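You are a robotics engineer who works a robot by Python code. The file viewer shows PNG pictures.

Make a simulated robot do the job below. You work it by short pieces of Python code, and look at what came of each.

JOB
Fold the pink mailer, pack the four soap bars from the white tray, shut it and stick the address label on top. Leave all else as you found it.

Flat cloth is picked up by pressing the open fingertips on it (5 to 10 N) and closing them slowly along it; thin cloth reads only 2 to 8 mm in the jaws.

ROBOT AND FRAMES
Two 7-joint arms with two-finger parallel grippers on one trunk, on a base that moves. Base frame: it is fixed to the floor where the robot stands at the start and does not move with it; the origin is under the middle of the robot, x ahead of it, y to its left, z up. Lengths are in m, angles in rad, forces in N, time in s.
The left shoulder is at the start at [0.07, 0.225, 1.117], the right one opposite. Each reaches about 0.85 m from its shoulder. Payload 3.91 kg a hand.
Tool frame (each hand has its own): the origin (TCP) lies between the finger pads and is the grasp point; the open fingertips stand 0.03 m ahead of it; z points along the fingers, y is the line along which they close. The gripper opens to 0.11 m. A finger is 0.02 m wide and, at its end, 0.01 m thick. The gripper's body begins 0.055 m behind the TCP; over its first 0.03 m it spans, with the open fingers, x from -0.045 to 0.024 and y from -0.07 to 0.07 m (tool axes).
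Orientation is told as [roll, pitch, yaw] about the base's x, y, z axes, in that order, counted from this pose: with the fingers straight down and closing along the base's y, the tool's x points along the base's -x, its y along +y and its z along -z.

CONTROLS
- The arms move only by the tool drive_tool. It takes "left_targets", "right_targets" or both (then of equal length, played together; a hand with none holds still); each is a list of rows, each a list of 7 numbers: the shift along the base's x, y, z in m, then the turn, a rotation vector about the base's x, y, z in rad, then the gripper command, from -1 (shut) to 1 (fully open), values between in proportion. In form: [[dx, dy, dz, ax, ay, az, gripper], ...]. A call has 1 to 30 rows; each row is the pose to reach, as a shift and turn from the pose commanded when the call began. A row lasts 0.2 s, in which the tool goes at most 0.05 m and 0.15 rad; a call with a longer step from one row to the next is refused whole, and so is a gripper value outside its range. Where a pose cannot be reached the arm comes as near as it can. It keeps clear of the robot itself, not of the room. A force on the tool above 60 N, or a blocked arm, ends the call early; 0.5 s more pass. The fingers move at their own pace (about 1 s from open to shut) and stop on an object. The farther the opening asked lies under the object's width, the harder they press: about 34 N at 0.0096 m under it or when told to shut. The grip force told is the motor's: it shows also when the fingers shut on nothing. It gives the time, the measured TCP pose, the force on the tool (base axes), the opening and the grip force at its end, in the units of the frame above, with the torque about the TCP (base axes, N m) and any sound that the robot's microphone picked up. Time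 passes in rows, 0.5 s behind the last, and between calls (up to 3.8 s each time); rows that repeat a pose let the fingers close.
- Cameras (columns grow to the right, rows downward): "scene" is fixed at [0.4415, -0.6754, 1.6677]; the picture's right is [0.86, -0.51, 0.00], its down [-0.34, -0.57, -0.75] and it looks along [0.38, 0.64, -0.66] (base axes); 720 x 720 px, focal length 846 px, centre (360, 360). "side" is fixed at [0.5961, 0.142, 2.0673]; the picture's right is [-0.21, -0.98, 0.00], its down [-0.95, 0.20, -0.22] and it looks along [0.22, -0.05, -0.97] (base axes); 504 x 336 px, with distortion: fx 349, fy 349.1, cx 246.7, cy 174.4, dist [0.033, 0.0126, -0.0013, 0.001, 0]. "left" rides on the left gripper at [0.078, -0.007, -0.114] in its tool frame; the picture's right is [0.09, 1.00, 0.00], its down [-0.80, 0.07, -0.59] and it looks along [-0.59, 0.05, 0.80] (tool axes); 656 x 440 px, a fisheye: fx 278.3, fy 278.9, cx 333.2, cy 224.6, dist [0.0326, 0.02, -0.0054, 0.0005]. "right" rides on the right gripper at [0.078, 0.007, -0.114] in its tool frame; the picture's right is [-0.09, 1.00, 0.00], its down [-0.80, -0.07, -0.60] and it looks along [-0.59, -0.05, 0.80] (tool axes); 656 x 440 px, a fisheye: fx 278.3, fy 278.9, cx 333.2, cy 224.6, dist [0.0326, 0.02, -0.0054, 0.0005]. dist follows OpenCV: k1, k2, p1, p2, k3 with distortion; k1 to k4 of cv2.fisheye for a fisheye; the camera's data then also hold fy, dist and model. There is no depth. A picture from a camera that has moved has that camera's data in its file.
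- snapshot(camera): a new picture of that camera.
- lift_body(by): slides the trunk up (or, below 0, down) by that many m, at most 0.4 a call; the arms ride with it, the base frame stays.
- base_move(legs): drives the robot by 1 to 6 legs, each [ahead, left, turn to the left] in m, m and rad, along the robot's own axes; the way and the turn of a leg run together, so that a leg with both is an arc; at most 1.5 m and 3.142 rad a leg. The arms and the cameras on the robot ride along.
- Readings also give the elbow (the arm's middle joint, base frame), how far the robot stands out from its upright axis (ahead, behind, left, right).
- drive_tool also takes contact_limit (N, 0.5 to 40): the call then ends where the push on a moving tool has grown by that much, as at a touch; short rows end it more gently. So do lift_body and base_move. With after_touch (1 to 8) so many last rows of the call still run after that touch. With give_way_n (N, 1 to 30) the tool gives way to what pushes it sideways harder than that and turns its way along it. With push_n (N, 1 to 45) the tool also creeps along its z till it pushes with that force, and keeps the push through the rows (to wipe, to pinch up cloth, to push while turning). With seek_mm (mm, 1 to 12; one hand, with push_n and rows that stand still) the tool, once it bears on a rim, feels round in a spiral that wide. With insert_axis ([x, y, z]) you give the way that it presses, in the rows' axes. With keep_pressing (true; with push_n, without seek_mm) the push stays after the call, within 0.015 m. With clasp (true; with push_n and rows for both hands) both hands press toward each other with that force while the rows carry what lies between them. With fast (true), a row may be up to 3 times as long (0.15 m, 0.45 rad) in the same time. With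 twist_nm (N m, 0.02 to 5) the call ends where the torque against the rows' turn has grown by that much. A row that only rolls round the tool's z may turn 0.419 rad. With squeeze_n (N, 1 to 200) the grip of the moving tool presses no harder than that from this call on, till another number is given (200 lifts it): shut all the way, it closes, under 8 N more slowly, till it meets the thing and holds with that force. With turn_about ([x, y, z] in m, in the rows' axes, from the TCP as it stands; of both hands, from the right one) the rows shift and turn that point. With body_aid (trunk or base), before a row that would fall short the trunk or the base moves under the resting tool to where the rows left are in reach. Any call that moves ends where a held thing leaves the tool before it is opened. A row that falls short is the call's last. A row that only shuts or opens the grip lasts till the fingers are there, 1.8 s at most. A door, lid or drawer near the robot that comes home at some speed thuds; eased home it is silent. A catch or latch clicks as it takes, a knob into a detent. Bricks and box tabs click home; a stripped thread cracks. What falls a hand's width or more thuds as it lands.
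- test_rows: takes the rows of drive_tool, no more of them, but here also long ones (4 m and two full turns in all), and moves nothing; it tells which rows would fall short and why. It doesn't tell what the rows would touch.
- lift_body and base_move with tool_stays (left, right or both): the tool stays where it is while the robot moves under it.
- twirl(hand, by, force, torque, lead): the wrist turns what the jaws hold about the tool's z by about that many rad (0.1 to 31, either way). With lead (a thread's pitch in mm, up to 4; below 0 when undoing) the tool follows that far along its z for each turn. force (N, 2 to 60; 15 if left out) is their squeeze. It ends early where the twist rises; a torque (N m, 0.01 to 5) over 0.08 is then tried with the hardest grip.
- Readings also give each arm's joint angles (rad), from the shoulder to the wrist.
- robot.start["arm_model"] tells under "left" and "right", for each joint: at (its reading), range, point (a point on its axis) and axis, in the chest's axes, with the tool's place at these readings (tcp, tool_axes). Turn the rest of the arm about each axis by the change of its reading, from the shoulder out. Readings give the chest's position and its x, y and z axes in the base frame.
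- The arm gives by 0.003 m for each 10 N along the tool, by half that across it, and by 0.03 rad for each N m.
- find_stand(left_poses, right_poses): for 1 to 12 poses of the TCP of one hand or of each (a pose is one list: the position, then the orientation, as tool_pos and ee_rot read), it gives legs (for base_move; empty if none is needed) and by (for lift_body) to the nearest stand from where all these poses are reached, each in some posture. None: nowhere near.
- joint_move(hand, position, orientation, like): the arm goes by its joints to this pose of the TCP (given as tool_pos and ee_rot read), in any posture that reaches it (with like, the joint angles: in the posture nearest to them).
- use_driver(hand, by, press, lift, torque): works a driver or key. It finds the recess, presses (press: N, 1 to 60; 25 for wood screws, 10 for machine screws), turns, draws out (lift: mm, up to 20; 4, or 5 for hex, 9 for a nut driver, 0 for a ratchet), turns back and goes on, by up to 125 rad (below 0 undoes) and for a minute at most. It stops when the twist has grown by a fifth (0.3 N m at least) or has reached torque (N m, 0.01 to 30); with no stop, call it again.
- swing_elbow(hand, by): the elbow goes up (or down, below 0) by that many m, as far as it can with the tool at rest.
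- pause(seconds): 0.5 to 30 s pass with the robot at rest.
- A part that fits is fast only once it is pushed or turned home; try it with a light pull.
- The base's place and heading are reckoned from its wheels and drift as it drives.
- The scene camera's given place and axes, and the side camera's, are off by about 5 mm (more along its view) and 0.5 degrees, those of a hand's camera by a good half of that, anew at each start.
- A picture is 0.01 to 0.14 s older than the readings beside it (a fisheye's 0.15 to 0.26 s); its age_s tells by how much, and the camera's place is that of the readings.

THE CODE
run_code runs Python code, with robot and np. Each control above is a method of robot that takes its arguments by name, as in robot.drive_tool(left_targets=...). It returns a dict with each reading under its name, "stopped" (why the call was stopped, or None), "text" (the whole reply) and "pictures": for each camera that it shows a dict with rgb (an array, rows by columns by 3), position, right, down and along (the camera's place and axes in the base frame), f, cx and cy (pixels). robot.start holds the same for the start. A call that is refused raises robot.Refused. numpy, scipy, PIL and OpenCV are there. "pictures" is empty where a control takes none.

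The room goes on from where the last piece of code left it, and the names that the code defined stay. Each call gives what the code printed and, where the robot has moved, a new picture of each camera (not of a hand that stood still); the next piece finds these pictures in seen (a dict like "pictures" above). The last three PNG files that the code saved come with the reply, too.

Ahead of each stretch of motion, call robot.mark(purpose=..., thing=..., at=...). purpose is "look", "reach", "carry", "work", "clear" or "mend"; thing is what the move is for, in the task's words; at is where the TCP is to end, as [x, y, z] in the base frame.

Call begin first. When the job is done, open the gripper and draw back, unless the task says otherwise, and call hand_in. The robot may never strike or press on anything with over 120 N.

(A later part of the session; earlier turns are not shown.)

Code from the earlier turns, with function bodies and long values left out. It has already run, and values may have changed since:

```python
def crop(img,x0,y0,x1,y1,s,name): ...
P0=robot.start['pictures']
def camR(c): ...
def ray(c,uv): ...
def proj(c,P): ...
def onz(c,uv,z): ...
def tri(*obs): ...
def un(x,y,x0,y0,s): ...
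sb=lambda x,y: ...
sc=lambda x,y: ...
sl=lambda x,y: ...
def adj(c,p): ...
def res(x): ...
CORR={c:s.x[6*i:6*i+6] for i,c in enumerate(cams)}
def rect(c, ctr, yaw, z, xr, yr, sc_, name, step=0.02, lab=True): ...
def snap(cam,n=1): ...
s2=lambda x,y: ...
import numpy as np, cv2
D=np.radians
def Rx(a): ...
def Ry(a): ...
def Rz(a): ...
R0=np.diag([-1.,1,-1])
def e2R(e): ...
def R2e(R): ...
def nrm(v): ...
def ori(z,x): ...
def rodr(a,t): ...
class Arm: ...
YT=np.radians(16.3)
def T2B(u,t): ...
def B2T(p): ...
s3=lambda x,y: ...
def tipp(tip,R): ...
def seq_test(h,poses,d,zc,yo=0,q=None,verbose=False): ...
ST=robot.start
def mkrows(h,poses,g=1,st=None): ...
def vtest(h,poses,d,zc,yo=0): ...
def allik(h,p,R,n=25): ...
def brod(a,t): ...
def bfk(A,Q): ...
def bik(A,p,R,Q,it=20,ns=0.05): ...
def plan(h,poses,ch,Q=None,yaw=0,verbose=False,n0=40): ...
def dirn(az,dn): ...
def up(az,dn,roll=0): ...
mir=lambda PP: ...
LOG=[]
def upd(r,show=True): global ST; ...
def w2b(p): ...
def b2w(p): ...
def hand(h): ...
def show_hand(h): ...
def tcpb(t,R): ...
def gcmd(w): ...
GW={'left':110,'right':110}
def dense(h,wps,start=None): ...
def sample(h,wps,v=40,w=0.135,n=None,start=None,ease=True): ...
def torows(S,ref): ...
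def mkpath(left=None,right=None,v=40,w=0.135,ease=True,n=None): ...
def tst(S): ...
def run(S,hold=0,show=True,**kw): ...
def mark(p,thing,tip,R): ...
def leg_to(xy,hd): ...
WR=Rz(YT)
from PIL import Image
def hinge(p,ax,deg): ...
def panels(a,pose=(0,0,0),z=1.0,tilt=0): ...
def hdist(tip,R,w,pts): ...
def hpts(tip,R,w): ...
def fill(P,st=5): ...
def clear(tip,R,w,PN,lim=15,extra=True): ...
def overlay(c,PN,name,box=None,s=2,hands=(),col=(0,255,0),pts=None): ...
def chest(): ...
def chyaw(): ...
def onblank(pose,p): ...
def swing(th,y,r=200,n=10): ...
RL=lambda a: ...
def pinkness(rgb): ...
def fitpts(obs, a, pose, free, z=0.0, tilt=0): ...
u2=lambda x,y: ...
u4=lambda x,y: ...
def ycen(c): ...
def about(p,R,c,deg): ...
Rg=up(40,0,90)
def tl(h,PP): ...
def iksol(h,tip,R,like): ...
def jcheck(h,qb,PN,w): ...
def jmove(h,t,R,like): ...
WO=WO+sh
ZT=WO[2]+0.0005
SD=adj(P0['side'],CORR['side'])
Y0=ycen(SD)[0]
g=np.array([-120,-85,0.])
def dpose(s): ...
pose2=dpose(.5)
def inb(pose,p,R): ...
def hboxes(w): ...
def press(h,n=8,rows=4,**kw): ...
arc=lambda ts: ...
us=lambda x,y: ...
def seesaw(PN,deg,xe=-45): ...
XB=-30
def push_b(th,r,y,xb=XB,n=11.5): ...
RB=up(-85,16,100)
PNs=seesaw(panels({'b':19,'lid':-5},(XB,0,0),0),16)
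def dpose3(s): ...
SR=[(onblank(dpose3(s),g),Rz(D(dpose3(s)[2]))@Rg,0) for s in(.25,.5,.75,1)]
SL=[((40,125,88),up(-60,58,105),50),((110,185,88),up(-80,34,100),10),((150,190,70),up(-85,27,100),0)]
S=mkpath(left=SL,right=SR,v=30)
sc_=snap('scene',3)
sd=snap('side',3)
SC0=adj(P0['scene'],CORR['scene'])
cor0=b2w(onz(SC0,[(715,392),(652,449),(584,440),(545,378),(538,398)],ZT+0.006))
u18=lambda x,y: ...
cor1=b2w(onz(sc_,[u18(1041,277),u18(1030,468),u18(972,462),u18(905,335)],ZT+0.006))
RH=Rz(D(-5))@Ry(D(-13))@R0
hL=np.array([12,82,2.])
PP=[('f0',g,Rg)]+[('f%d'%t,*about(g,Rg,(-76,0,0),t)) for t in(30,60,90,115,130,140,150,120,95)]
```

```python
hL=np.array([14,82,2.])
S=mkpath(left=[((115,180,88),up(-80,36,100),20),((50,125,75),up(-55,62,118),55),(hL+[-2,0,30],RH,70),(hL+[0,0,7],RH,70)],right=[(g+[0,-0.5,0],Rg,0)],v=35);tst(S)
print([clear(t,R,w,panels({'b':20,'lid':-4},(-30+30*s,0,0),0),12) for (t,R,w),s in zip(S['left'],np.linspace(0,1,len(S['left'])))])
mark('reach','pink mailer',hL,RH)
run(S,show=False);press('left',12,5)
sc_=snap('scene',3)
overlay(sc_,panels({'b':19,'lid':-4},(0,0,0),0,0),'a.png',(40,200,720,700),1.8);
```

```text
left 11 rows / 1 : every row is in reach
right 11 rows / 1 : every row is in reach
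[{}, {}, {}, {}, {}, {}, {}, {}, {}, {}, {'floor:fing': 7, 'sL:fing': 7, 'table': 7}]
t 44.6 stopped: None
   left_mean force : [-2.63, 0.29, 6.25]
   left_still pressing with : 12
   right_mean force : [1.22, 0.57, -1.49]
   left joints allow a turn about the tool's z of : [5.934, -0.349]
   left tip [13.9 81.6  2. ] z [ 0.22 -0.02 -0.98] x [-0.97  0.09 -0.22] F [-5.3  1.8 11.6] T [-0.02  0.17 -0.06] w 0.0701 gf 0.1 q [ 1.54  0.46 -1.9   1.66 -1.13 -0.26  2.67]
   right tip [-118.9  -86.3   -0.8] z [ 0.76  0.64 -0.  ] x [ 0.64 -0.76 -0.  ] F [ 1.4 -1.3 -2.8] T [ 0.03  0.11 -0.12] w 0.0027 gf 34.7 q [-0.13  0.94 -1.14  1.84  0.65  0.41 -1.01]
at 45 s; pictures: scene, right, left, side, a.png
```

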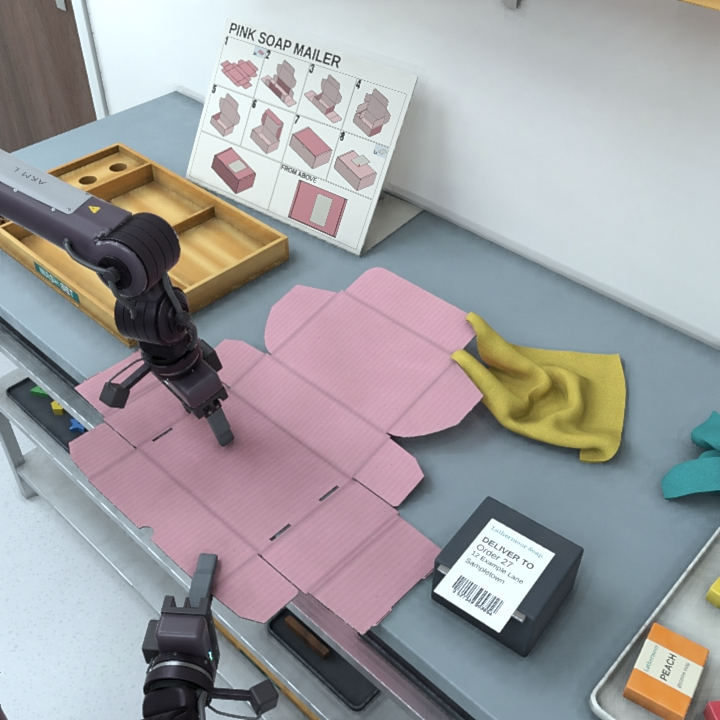

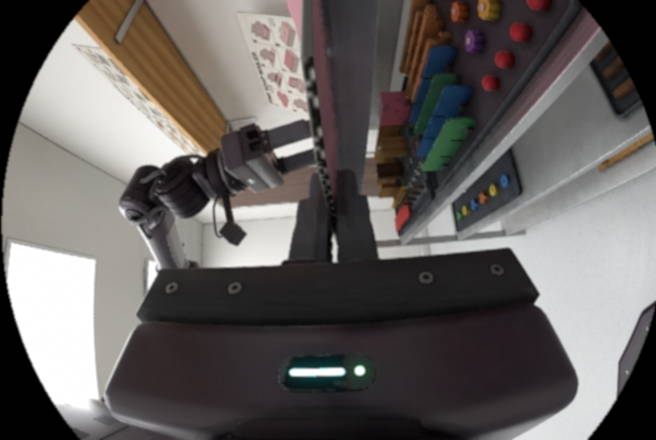

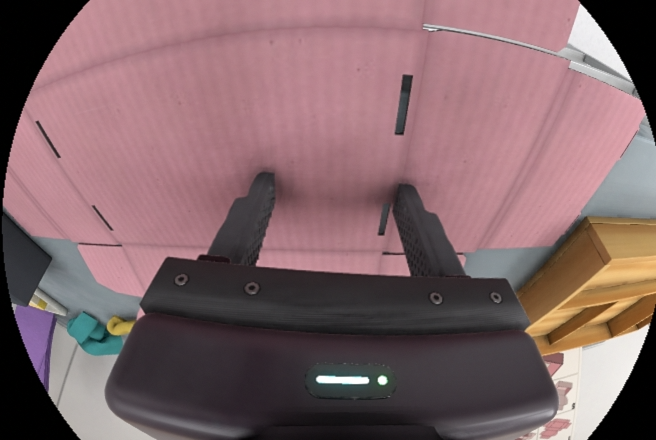

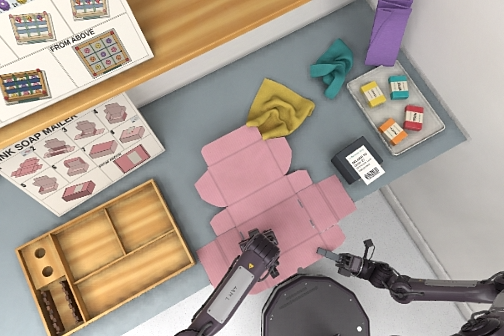

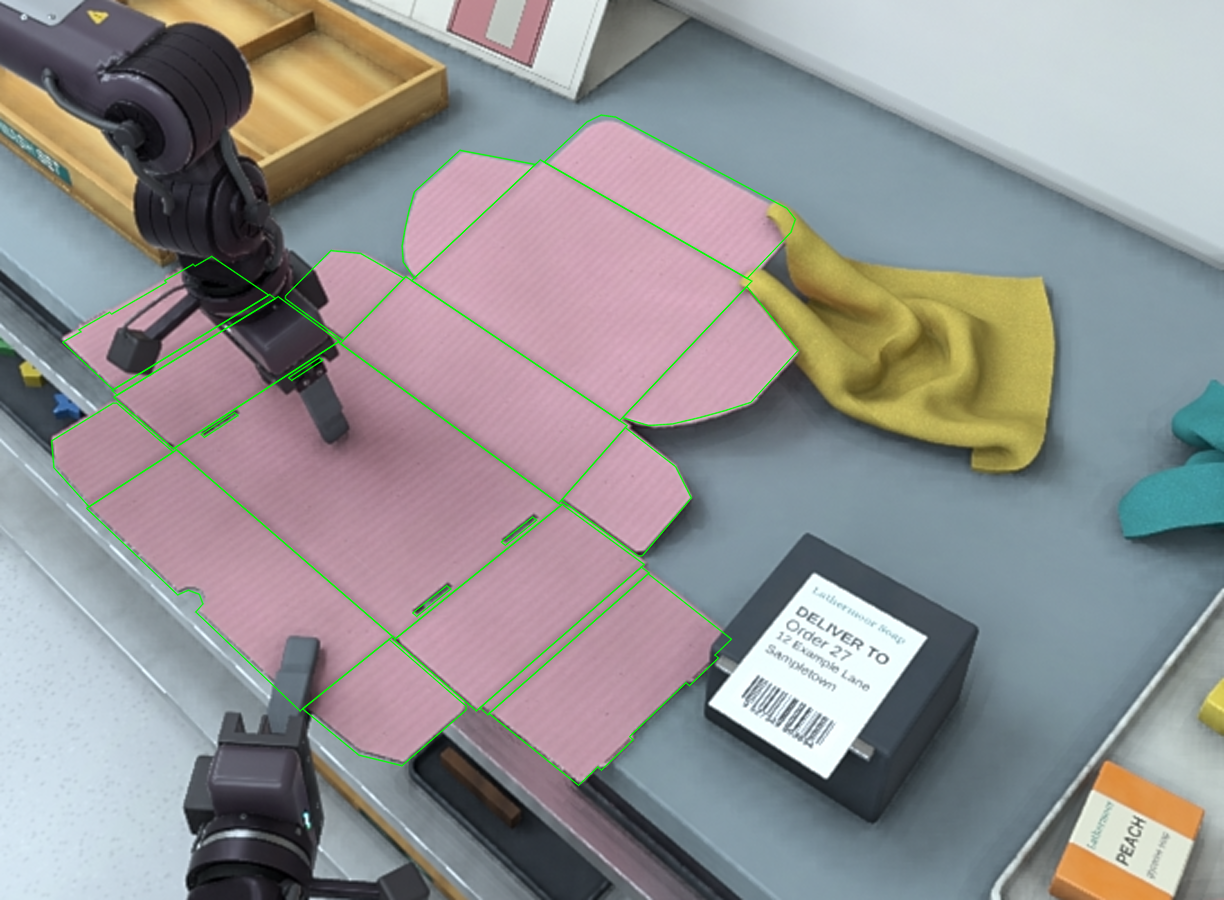

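```python
t0,R0r=hand('right');g0=np.array([-119.2,-86,-0.5])
farc=lambda ts,w=0:[(*about(g0,Rg,(-76,0,0.2),t),w) for t in ts]
def mom(h,c):
    t,R=hand(h);F=WR.T@np.array(ST.get(h+'_mean force',ST[h+'_ft_force']));T=WR.T@np.array(ST[h+'_ft_torque']);return (T+np.cross((t-30*R[:,2]-c)/1000,WR.T@np.array(ST[h+'_ft_force']))).round(2)
mark('work','pink mailer front wall',*farc([136])[0][:2])
run(mkpath(right=farc(range(10,91,10)),w=0.14));print(mom('right',np.array([-76,0,0])))
run(mkpath(right=farc([100,110,120,128,136]),w=0.12));print(mom('right',np.array([-76,0,0])))
```

```text
t 47.6 stopped: None
   left_still pressing with : 12
   right joints allow a turn about the tool's z of : [2.269, -3.84]
   left tip [16.2 80.8  1.8] z [ 0.22 -0.02 -0.97] x [-0.97  0.08 -0.22] F [-1.2  0.   9.4] T [-0.01  0.12  0.11] w 0.0702 gf 0.1 q [ 1.54  0.46 -1.9   1.66 -1.13 -0.26  2.67]
   right tip [-76.8 -86.4  43.5] z [ 0.01  0.64 -0.77] x [ 0.01 -0.77 -0.64] F [ 1.8  0.6 -0.3] T [-0.29 -0.37  0.01] w 0.0027 gf 34.3 q [ 0.65  0.93 -0.85  1.91 -1.18  0.02  0.68]
[-0.3  -0.25  0.2 ]
t 49.7 stopped: None
   left_still pressing with : 12
   right joints allow a turn about the tool's z of : [2.269, -4.887]
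   left tip [17.8 80.   2.7] z [ 0.23 -0.02 -0.97] x [-0.97  0.08 -0.23] F [-2.4  0.9 10.9] T [-0.02  0.11  0.18] w 0.0702 gf 0.2 q [ 1.54  0.46 -1.9   1.66 -1.13 -0.26  2.68]
   right tip [-40.2 -86.9  32.2] z [-0.55  0.65 -0.52] x [-0.47 -0.76 -0.45] F [-1.7 -0.9 -2.4] T [ 0.11 -0.27 -0.11] w 0.0027 gf 34.3 q [ 1.35  0.35 -1.89  0.82 -1.48  1.09  0.61]
[ 0.4  -0.23 -0.34]
at 50 s; pictures: scene, right, side
```

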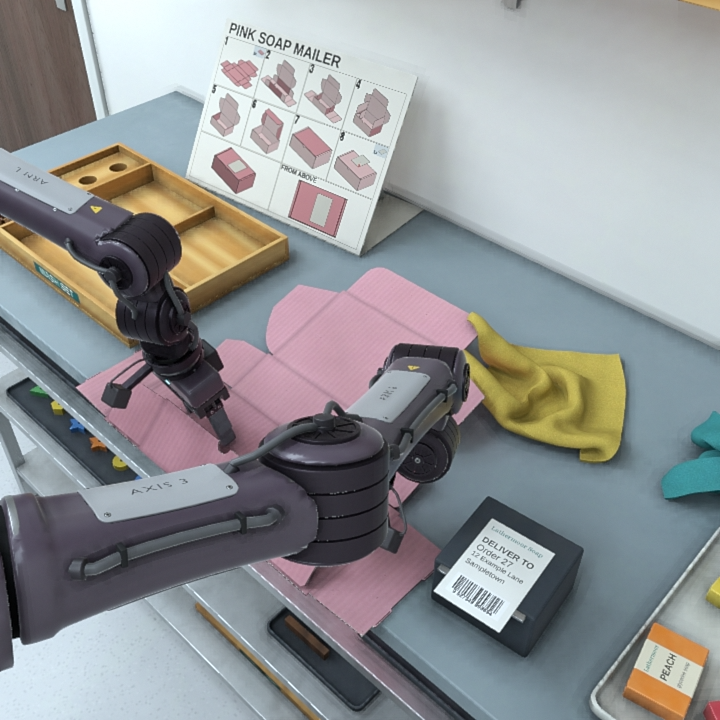

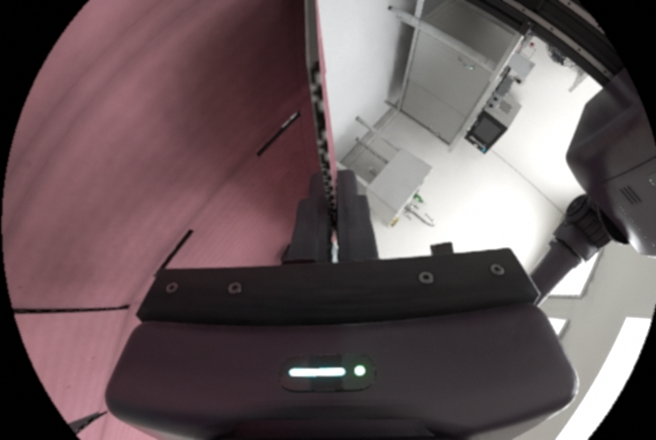

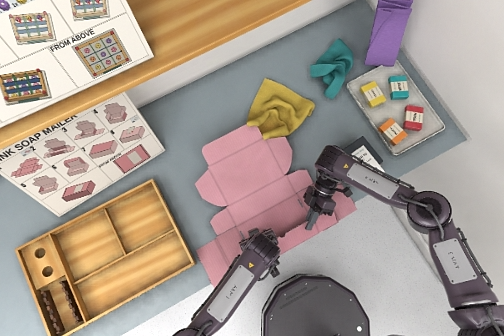

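```python
run(mkpath(right=farc([128,118,108,98]),w=0.14),show=False);print(mom('right',np.array([-76,0,0])))
t,R=hand('right')
mark('clear','pink mailer front wall',t-55*R[:,2],R)
run({'right':[(t,R,20),(t,R,40)]+sample('right',[(t-55*R[:,2],R,50)],v=22,start=(t,R))[0:]},show=True) if False else None
GW['right']=40
S={'right':[(t,R,40)]*2+sample('right',[(t-55*R[:,2],R,44)],v=22)};run(S)
cl=snap('left');cr=snap('right');sc_=snap('scene',2)
PN=panels({'b':19,'lid':-4,'f':95},(0,0,0),0)
overlay(cl,PN,'a.png',None,2);overlay(cr,PN,'b.png',None,2);
```

```text
[-0.27 -0.04  0.31]
t 53.8 stopped: None
   left_still pressing with : 12
   right joints allow a turn about the tool's z of : [2.094, -4.014]
   left tip [15.8 79.4  2. ] z [ 0.22 -0.02 -0.97] x [-0.97  0.08 -0.23] F [-3.2  1.4 12.8] T [-0.    0.14  0.01] w 0.0702 gf 0.1 q [ 1.54  0.46 -1.89  1.66 -1.14 -0.26  2.67]
   right tip [ -70.5 -119.2   85.4] z [-0.11  0.64 -0.76] x [-0.09 -0.77 -0.63] F [ 0.1 -0.1  0.2] T [-0.02 -0.01  0.01] w 0.0437 gf 0.1 q [ 1.25  1.06 -1.43  1.86 -1.06  0.39  0.87]
at 54 s; pictures: scene, right, side, a.png, b.png
```

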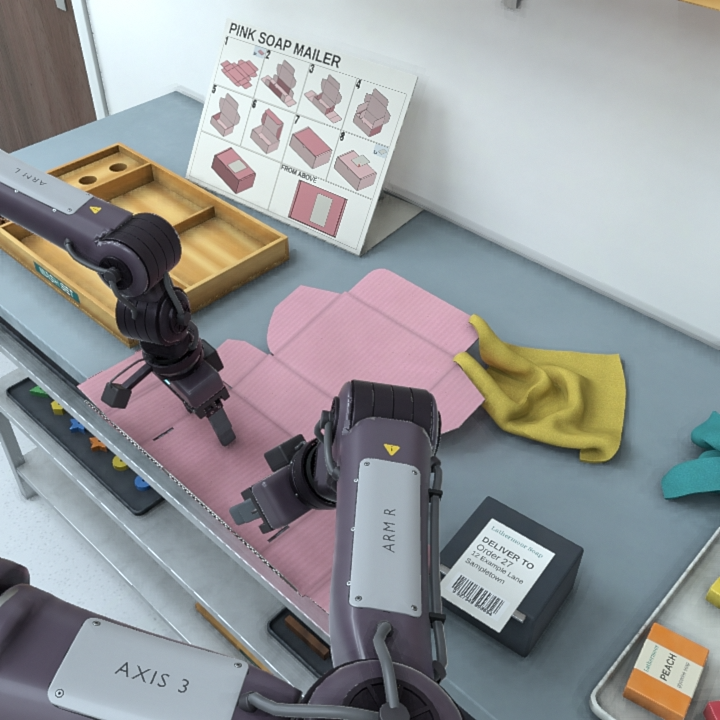

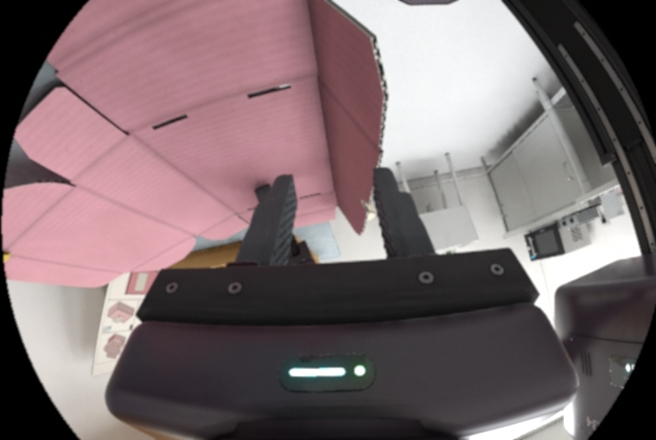

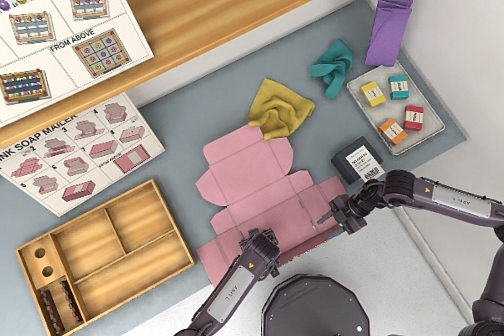

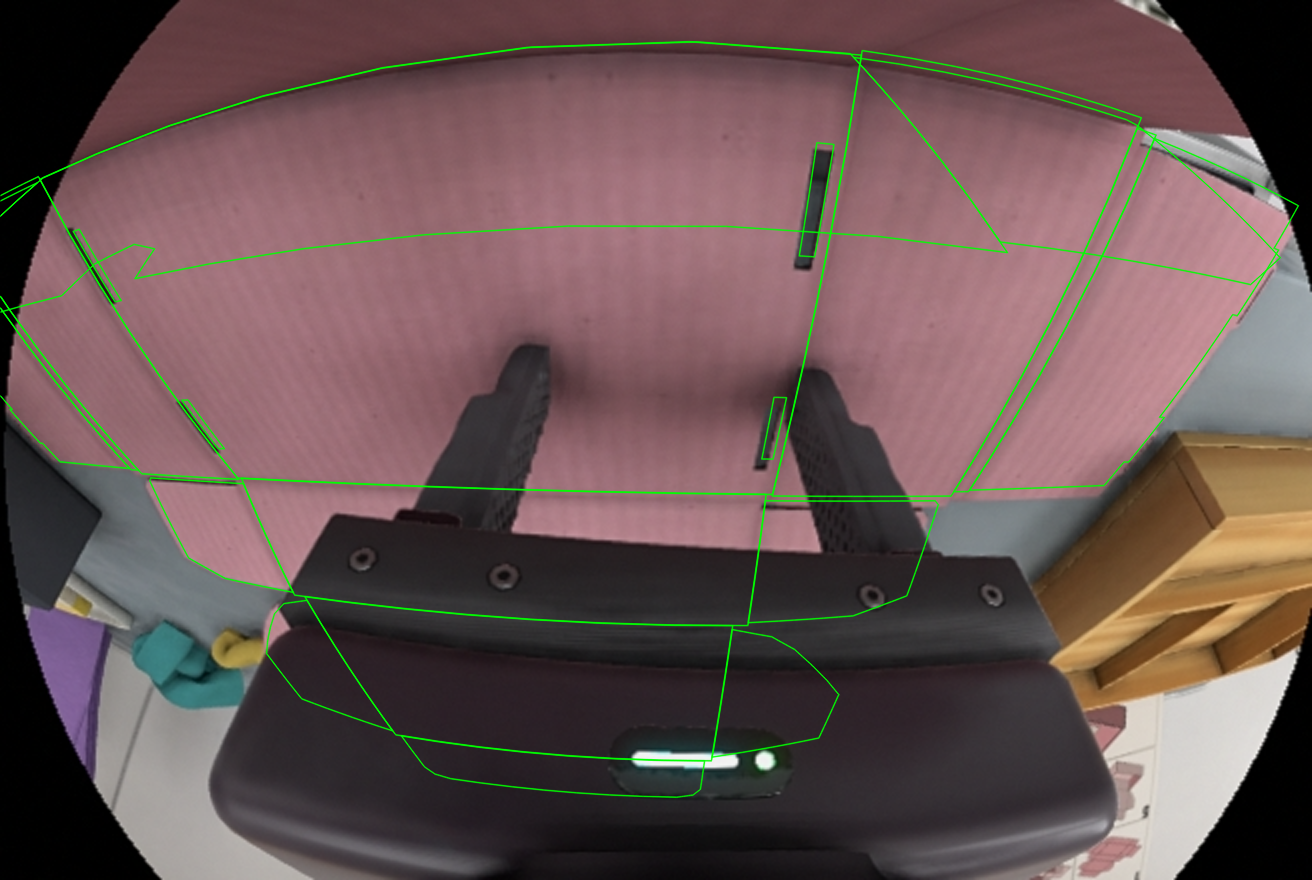

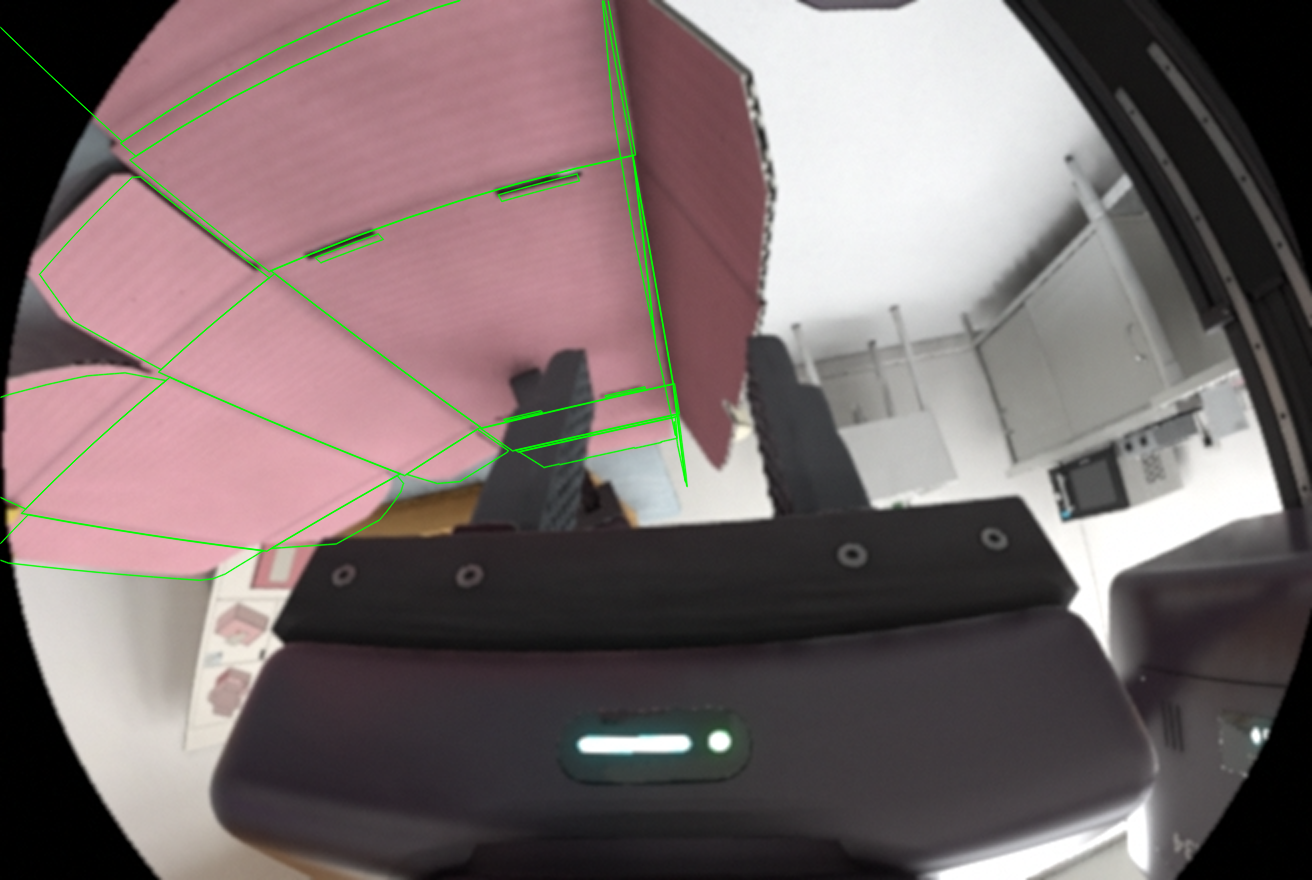

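```python
fitpts([(cr,'efR',3,u2(748,72)),(cr,'efL',3,u2(720,468)),(cr,'front',8,u2(764,300))],{'f':80},(0,0,0),['f'])
fitpts([(cr,'efR',3,u2(748,72))],{'f':80},(0,0,0),['f'])
sc_=snap('scene',2);fitpts([(sc_,'efL',3,(78,388))],{'f':80},(0,0,0),['f'])
overlay(sc_,panels({'b':18,'lid':-4,'f':77},(0,0,0),0),'a.png',(40,300,480,660),2.8)
overlay(snap('side',2),panels({'b':18,'lid':-4,'f':77},(0,0,0),0),'b.png',(180,160,380,310),6);
```

```text
{'f': 65.4} res [-1.3  3.2 -1.2 -2.5  3.2  0.2]
{'f': 64.1} res [1. 2.]
{'f': 74.6} res [8.6 9.8]
at 54 s; pictures: a.png, b.png
```

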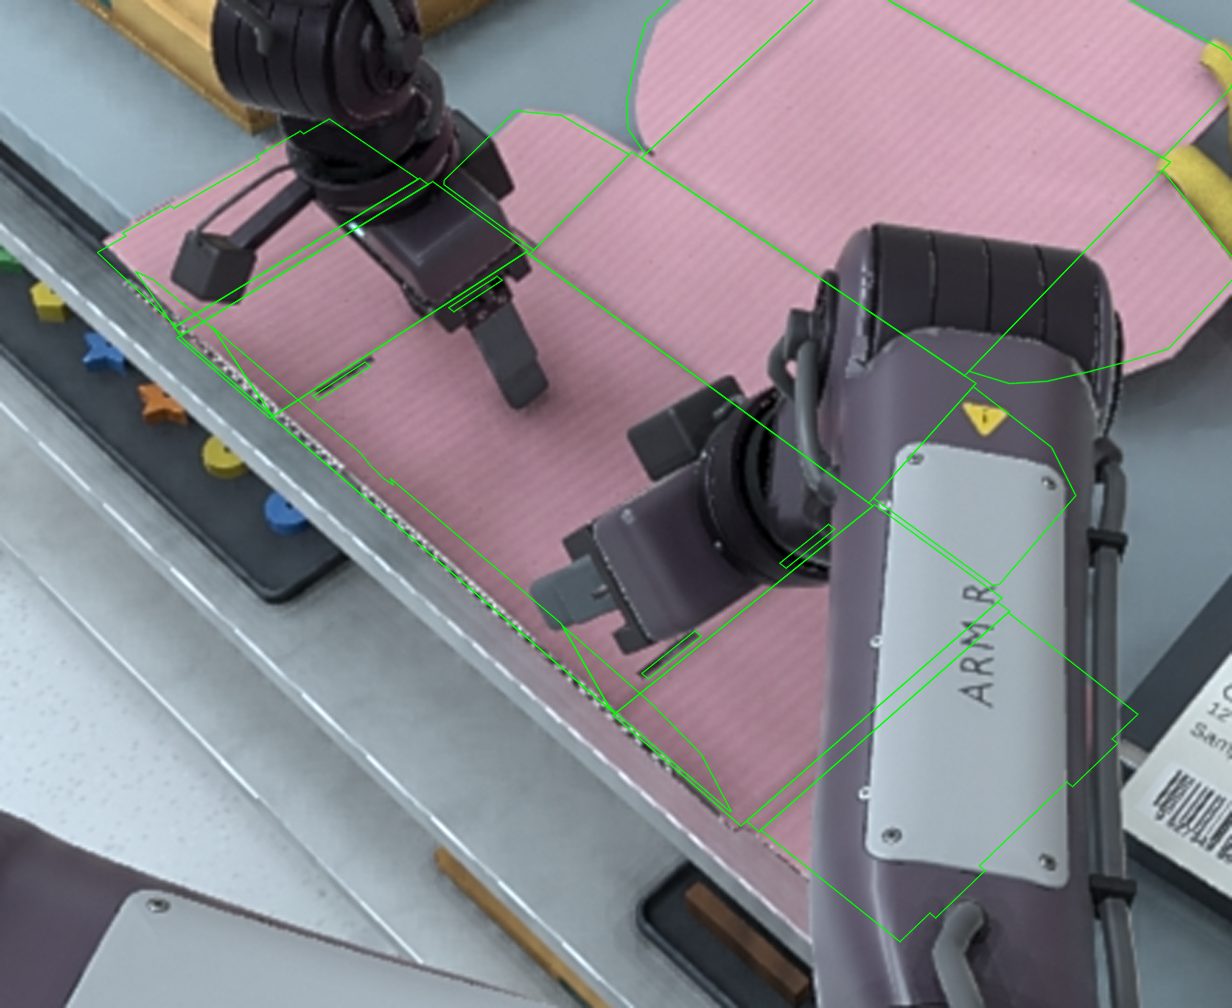

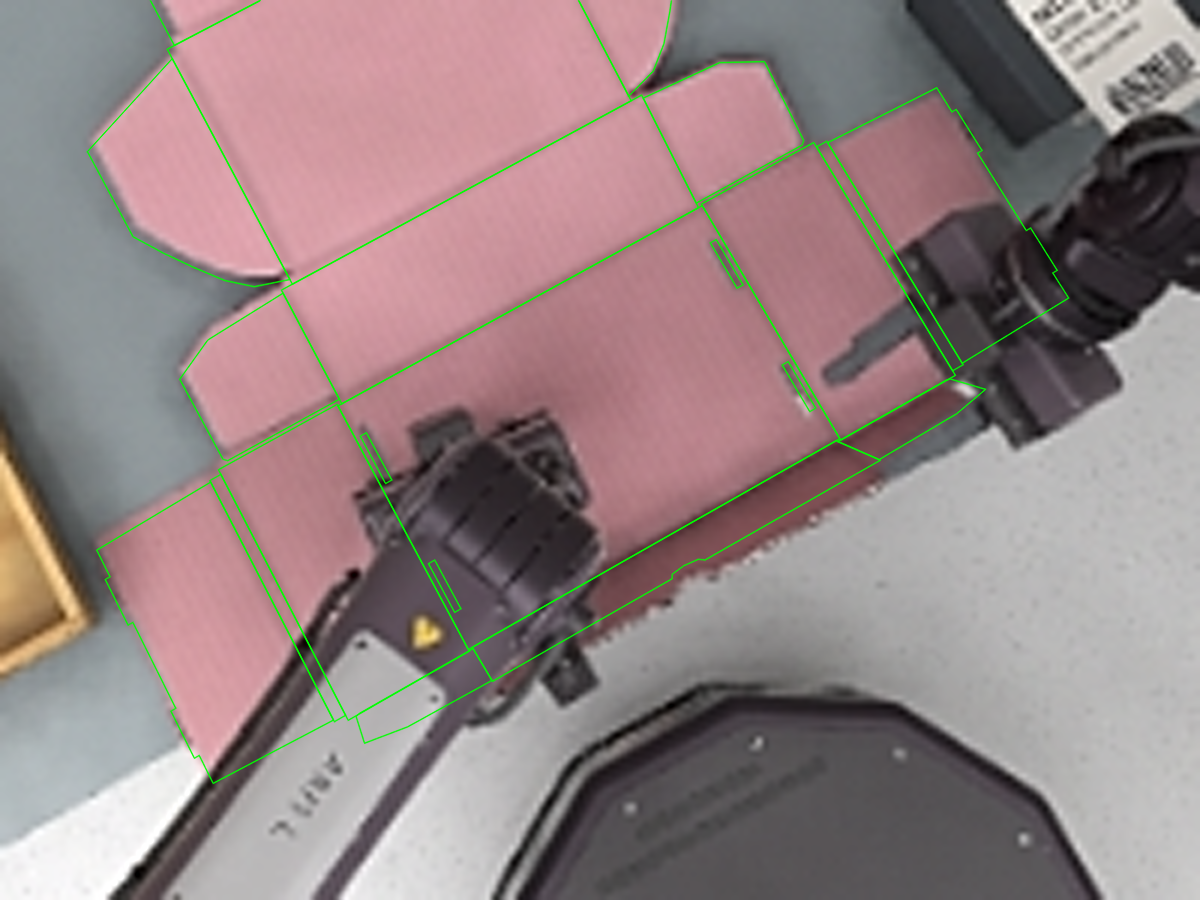

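```python
def push_f(th,r,y,n=11.5): return np.array([-75-r*np.cos(D(th))-n*np.sin(D(th)),y,0.5+r*np.sin(D(th))-n*np.cos(D(th))])
t,R=hand('right')
RF=ori([0.12,0.6,-0.79],[0,-1,0])
wp=[((-115,-85,100),R,10),((-132,-30,72),RF,0),((-128,-15,50),RF,0),(push_f(90,52,-15,12),RF,0),(push_f(115,52,-15,14),RF,0),(push_f(140,52,-15,14),RF,0)]
S=mkpath(right=wp,v=22);tst(S)
tLh,RLh=hand('left')
def contact_angle(t,R,w,key,base,rng,names):
    for a in rng:
        PN=panels({**base,key:a},(1,0,0),0);d=min(min(hdist(t,R,w,fill(PN[n],6))) for n in names)
        if d>1.4: return a,round(d)
for t_,R_,w in S['right']+[(push_f(a,52,-15,n),RF,0) for a,n in((155,12),(165,10),(172,8))]:
    print(t_.round(),contact_angle(t_,R_,w,'f',{},np.arange(65,181,3) if t_[0]<-100 else np.arange(180,64,-3)[::-1][np.arange(65,181,3)[:39]>np.degrees(np.arctan2(t_[2],-75-t_[0]))],['front','efR']),np.round(hdist(tLh,RLh,70,hpts(t_,R_,w))))
print([clear(tLh,RLh,70,panels({'f':a},(1,0,0),0),6,False) for a in(150,160,170,178)])
```

```text
right 12 rows / 1 : every row is in reach
[ -79. -114.   89.] (np.int64(90), 15) [146. 135.]
[ -97. -103.   96.] (np.int64(81), 14) [144. 128.]
[-113.  -88.  100.] (np.int64(65), 24) [144. 123.]
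[-122.  -70.   97.] (np.int64(65), 22) [139. 115.]
[-129.  -52.   89.] (np.int64(65), 18) [132. 108.]
[-132.  -35.   76.] (np.int64(65), 14) [125. 104.]
[-131.  -21.   60.] (np.int64(65), 13) [118.  95.]
[-119.  -15.   51.] (np.int64(68), 4) [104.  83.]
[-97. -15.  52.] (np.int64(84), 3) [85. 70.]
[-75. -15.  53.] (np.int64(105), 3) [66. 53.]
[-54. -15.  50.] (np.int64(126), 3) [51. 43.]
[-44. -15.  45.] (np.int64(138), 3) [47. 44.]
[-33. -15.  33.] (np.int64(153), 2) [42. 48.]
[-27. -15.  24.] (np.int64(165), 4) [41. 53.]
[-25. -15.  16.] (np.int64(171), 2) [41. 57.]
[{'floor:fing': 0, 'front:fing': 3, 'sL:fing': 0}, {'floor:fing': 0, 'front:fing': 1, 'sL:fing': 0}, {'floor:fing': 0, 'front:fing': 1, 'sL:fing': 0}, {'floor:fing': 0, 'front:fing': 2, 'sL:fing': 0}]
at 54 s; pictures: scene, side
```

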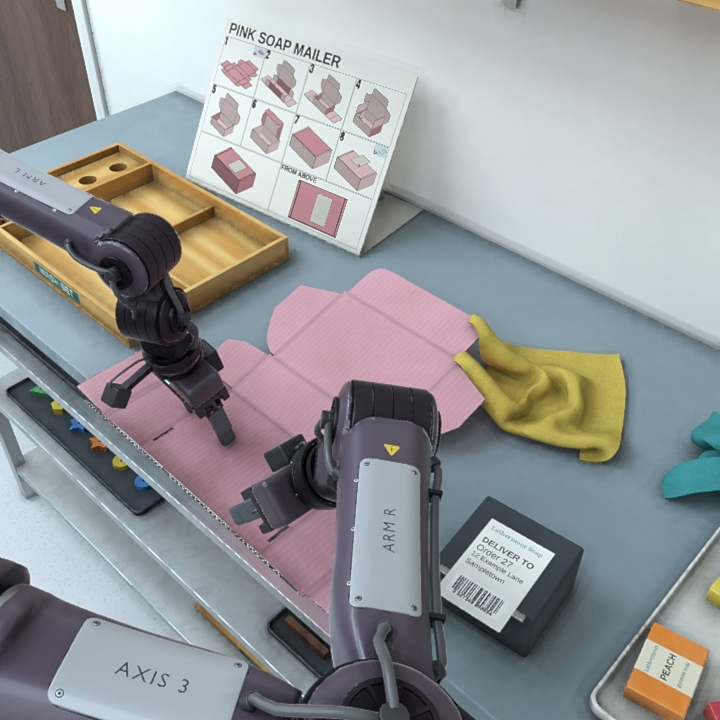

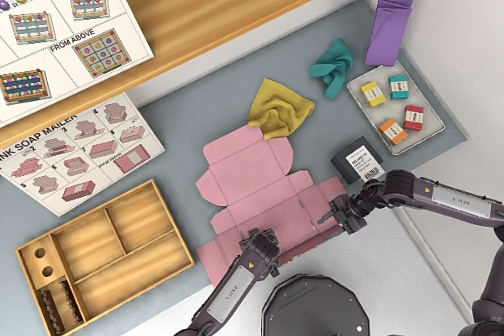

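```python
wp=[((-115,-85,100),R,10),((-132,-30,72),RF,0),((-128,-15,50),RF,0),(push_f(90,52,-15,12),RF,0),(push_f(115,52,-15,14),RF,0),(push_f(135,52,-15,14),RF,0),(push_f(149,52,-15,13),RF,0)]
S=mkpath(right=wp,v=20)
mark('work','pink mailer front wall',push_f(172,52,-15,8),RF)
run(S)
RS=ori([0,-np.sin(D(20)),-np.cos(D(20))],[0,1,0]);hS=np.array([22,224,3.5])
SL=[(tLh+[14,4,14],RLh,70),((35,150,40),Rz(D(-45))@Ry(D(-16))@R0,75),(hS+[0,0,22],RS,80),(hS+[0,2,7],RS,80)]
SLs=mkpath(left=SL,v=30);tst(SLs)
print([clear(t,R,w,panels({'f':149,'b':19},(1,0,0),0),8) for t,R,w in SLs['left']])
```

```text
t 57.1 stopped: None
   left_still pressing with : 12
   right joints allow a turn about the tool's z of : [2.269, -4.189]
   left tip [17.7 79.4  3.3] z [ 0.23 -0.02 -0.97] x [-0.97  0.08 -0.23] F [-0.3  0.2 13.6] T [0.1  0.01 0.24] w 0.0702 gf 0.1 q [ 1.54  0.46 -1.89  1.66 -1.14 -0.27  2.68]
   right tip [-40.4 -13.9  39.5] z [ 0.11  0.6  -0.79] x [ 0.09 -0.8  -0.59] F [-6.8 -1.6  2.8] T [0.   0.16 0.02] w 0.0003 gf 26.5 q [ 1.16  0.81 -1.48  1.87 -0.85 -0.06  0.85]
left 14 rows / 1 : every row is in reach
[{}, {}, {}, {}, {}, {'front:fing': 8}, {'efL:fing': 7}, {'efL:fing': 3}, {'efL:fing': 0}, {'efL:fing': 3}, {'efL:fing': 7}, {}, {}, {'iL:fing': 7, 'table': 7}]
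at 57 s; pictures: scene, right, side
```

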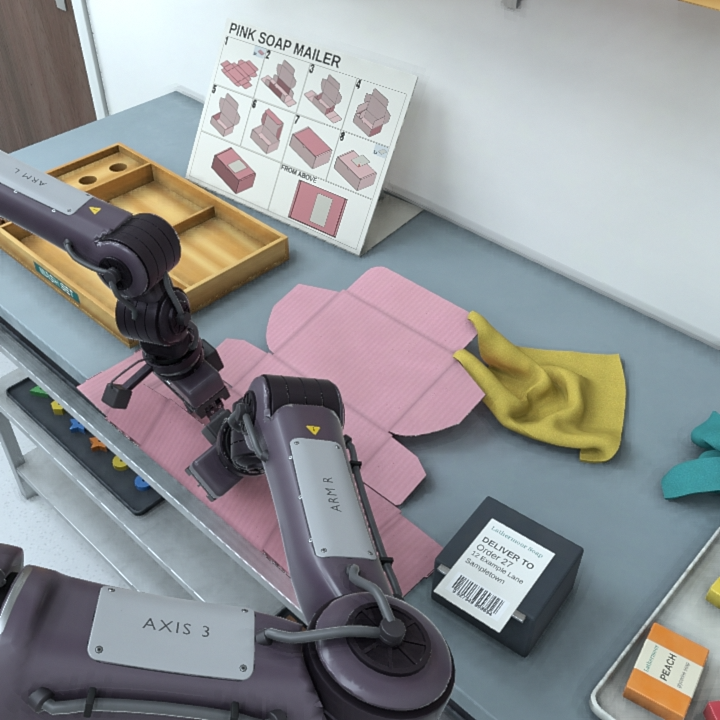

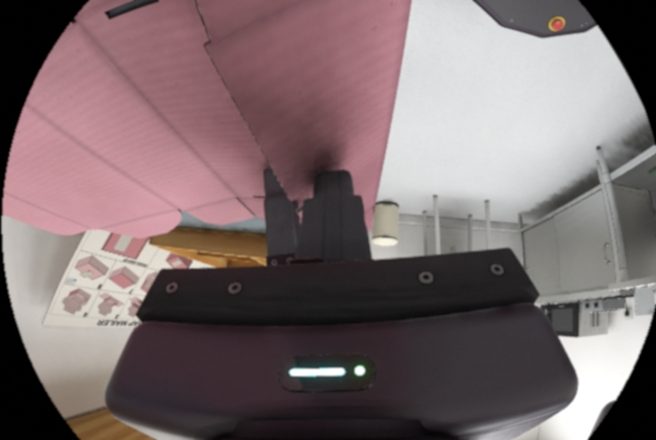

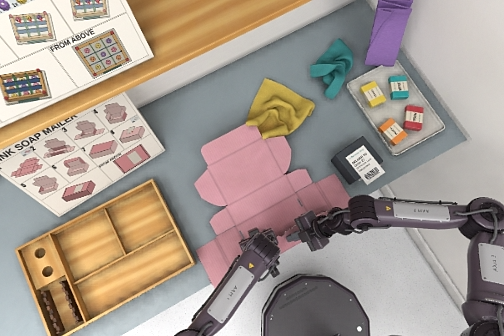

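```python
tLh,RLh=hand('left')
SL=[(tLh+[14,3,20],RLh,70),((42,130,58),Rz(D(-40))@Ry(D(-16))@R0,72),((30,210,52),Rz(D(-75))@Ry(D(-19))@R0,78),(hS+[0,1,9],RS,80)]
SLs=mkpath(left=SL,v=32);tst(SLs)
print([clear(t,R,w,panels({'f':149,'b':19},(1,0,0),0),8) for t,R,w in SLs['left']])
mark('reach','pink mailer',hS,RS)
run(SLs,show=False);press('left',18,5,show=False)
mark('work','pink mailer front wall',push_f(172,52,-15,8),RF)
r=run(mkpath(right=[((-33,-15,31),RF),((-28,-15,22),RF),((-26,-15,14),RF)],v=5,ease=False),contact_limit=9)
for i in range(2):
    r=upd(robot.pause(seconds=1.0),False);print((WR.T@np.array(r['right_mean force'])).round(2),hand('right')[0].round(1))
```

```text
left 13 rows / 1 : every row is in reach
[{}, {}, {}, {}, {}, {}, {}, {}, {}, {}, {}, {}, {}]
t 63.4 stopped: stopped in row 4 (right hand): the force on the tool changed by as much as was asked; the commanded pose now lies on the row's line, as far along as the tool got
   left_still pressing with : 18
   right joints allow a turn about the tool's z of : [2.443, -4.189]
   stopped in row 4 (right hand) : the force on the tool changed by as much as was asked; the commanded pose now lies on the row's line, as far along as the tool got
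   left tip [ 21.3 225.1   2.8] z [-0.   -0.33 -0.94] x [ 0.    0.94 -0.33] F [-4.2  5.9 17. ] T [ 0.2   0.22 -0.01] w 0.0795 gf 1.4 q [ 1.66  0.86 -2.11  1.52 -0.88  0.34  0.72]
   right tip [-33.6 -12.9  37.7] z [ 0.12  0.61 -0.78] x [ 0.1  -0.79 -0.6 ] F [-4.5 -2.1  5.3] T [-0.03 -0.   -0.01] w 0.0003 gf 26.4 q [ 1.14  0.81 -1.48  1.85 -0.82 -0.05  0.81]
[-3.73 -1.62  4.72] [-33.3 -13.   37.8]
[-3.51 -1.75  4.73] [-33.3 -13.   37.8]
at 65 s; pictures: scene, right, left, side
```

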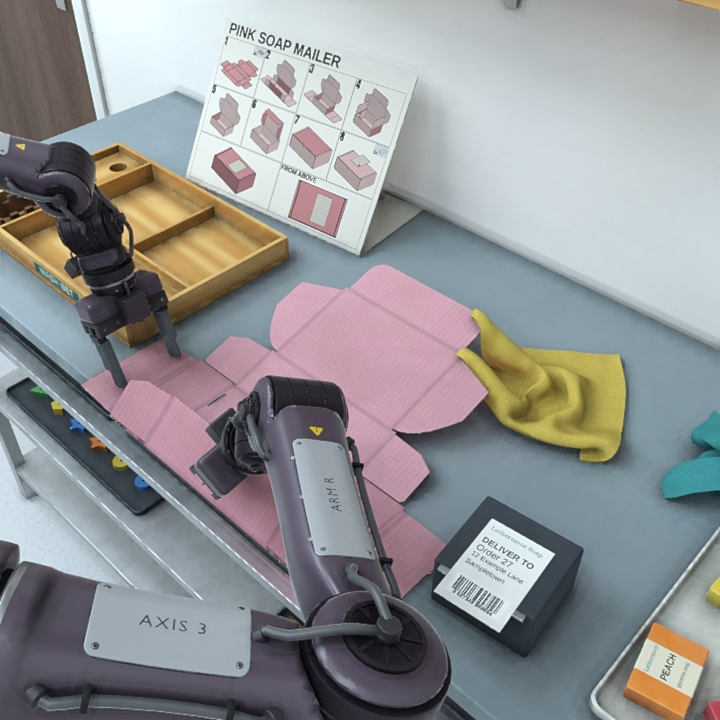

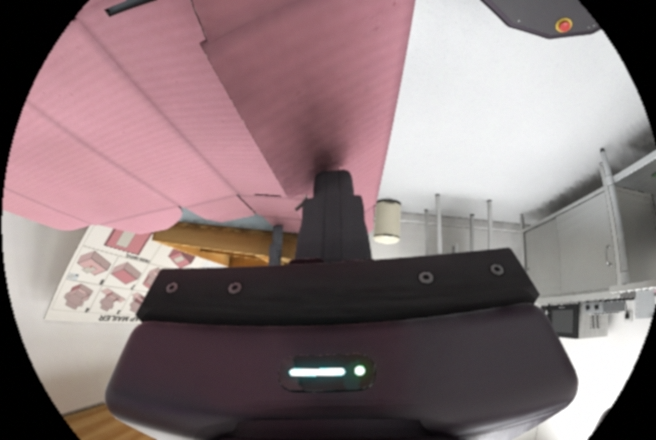

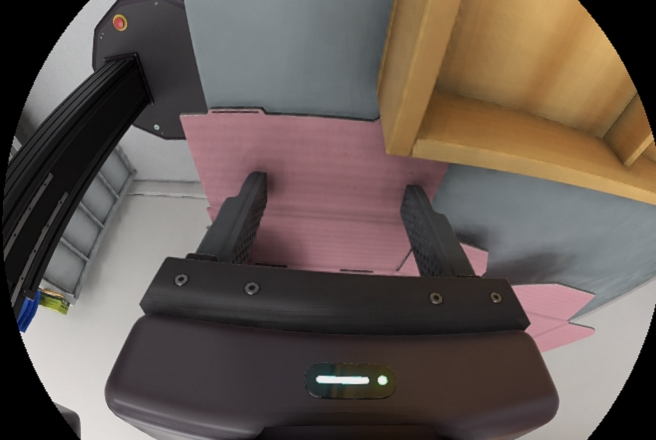

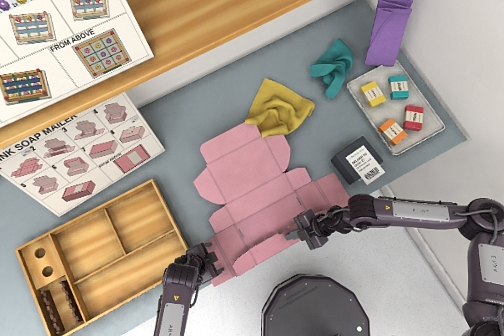

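```python
sc_=snap('scene',3);cr=snap('right',2)
crop(sc_['rgb'],70,240,500,520,3,'a.png')
overlay(sc_,panels({'b':19,'lid':-4,'f':140},(5,0,0),0),'b.png',(70,240,500,520),3)
overlay(cr,panels({'b':19,'lid':-4,'f':140},(5,0,0),0),'c.png',None,2)
print(LOG[-3]['text'])
```

```text
clock: 63.4
left_tool_pos: [0.6123, 0.2495, 0.8934]
left_ee_rot: [-0.001, -0.341, -1.289]
left_ft_force: [-5.7, 4.5, 17.0]
left_still pressing with: 18
left_ft_torque: [0.13, 0.27, -0.01]
left_gripper_width: 0.0795
left_grasp_force: 1.4
left_joint angles: [1.662, 0.859, -2.11, 1.525, -0.88, 0.339, 0.723]
left_elbow: [0.3281, 0.3795, 1.2757]
right_tool_pos: [0.6308, -0.0225, 0.9236]
right_ee_rot: [-0.201, -0.644, 1.982]
right_ft_force: [-3.7, -3.3, 5.3]
right_ft_torque: [-0.03, -0.01, -0.01]
right_gripper_width: 0.0003
right_grasp_force: 26.4
right_joint angles: [1.141, 0.808, -1.475, 1.848, -0.822, -0.049, 0.81]
right_elbow: [0.5607, -0.4586, 1.1723]
right joints allow a turn about the tool's z of: [2.443, -4.189]
trunk travel left (down, up): [-0.76, 0.18]
robot x, y, heading: [0.1823, -0.1179, 0.278]
stands out: [0.571, 0.265, 0.519, 0.496]
chest position: [0.1816, -0.1193, 1.2649]
chest axes: [[0.9623, 0.272, -0.0006], [-0.272, 0.9623, -0.0004], [0.0005, 0.0006, 1.0]]
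stopped in row 4 (right hand): the force on the tool changed by as much as was asked; the commanded pose now lies on the row's line, as far along as the tool got
at 65 s; pictures: a.png, b.png, c.png
```

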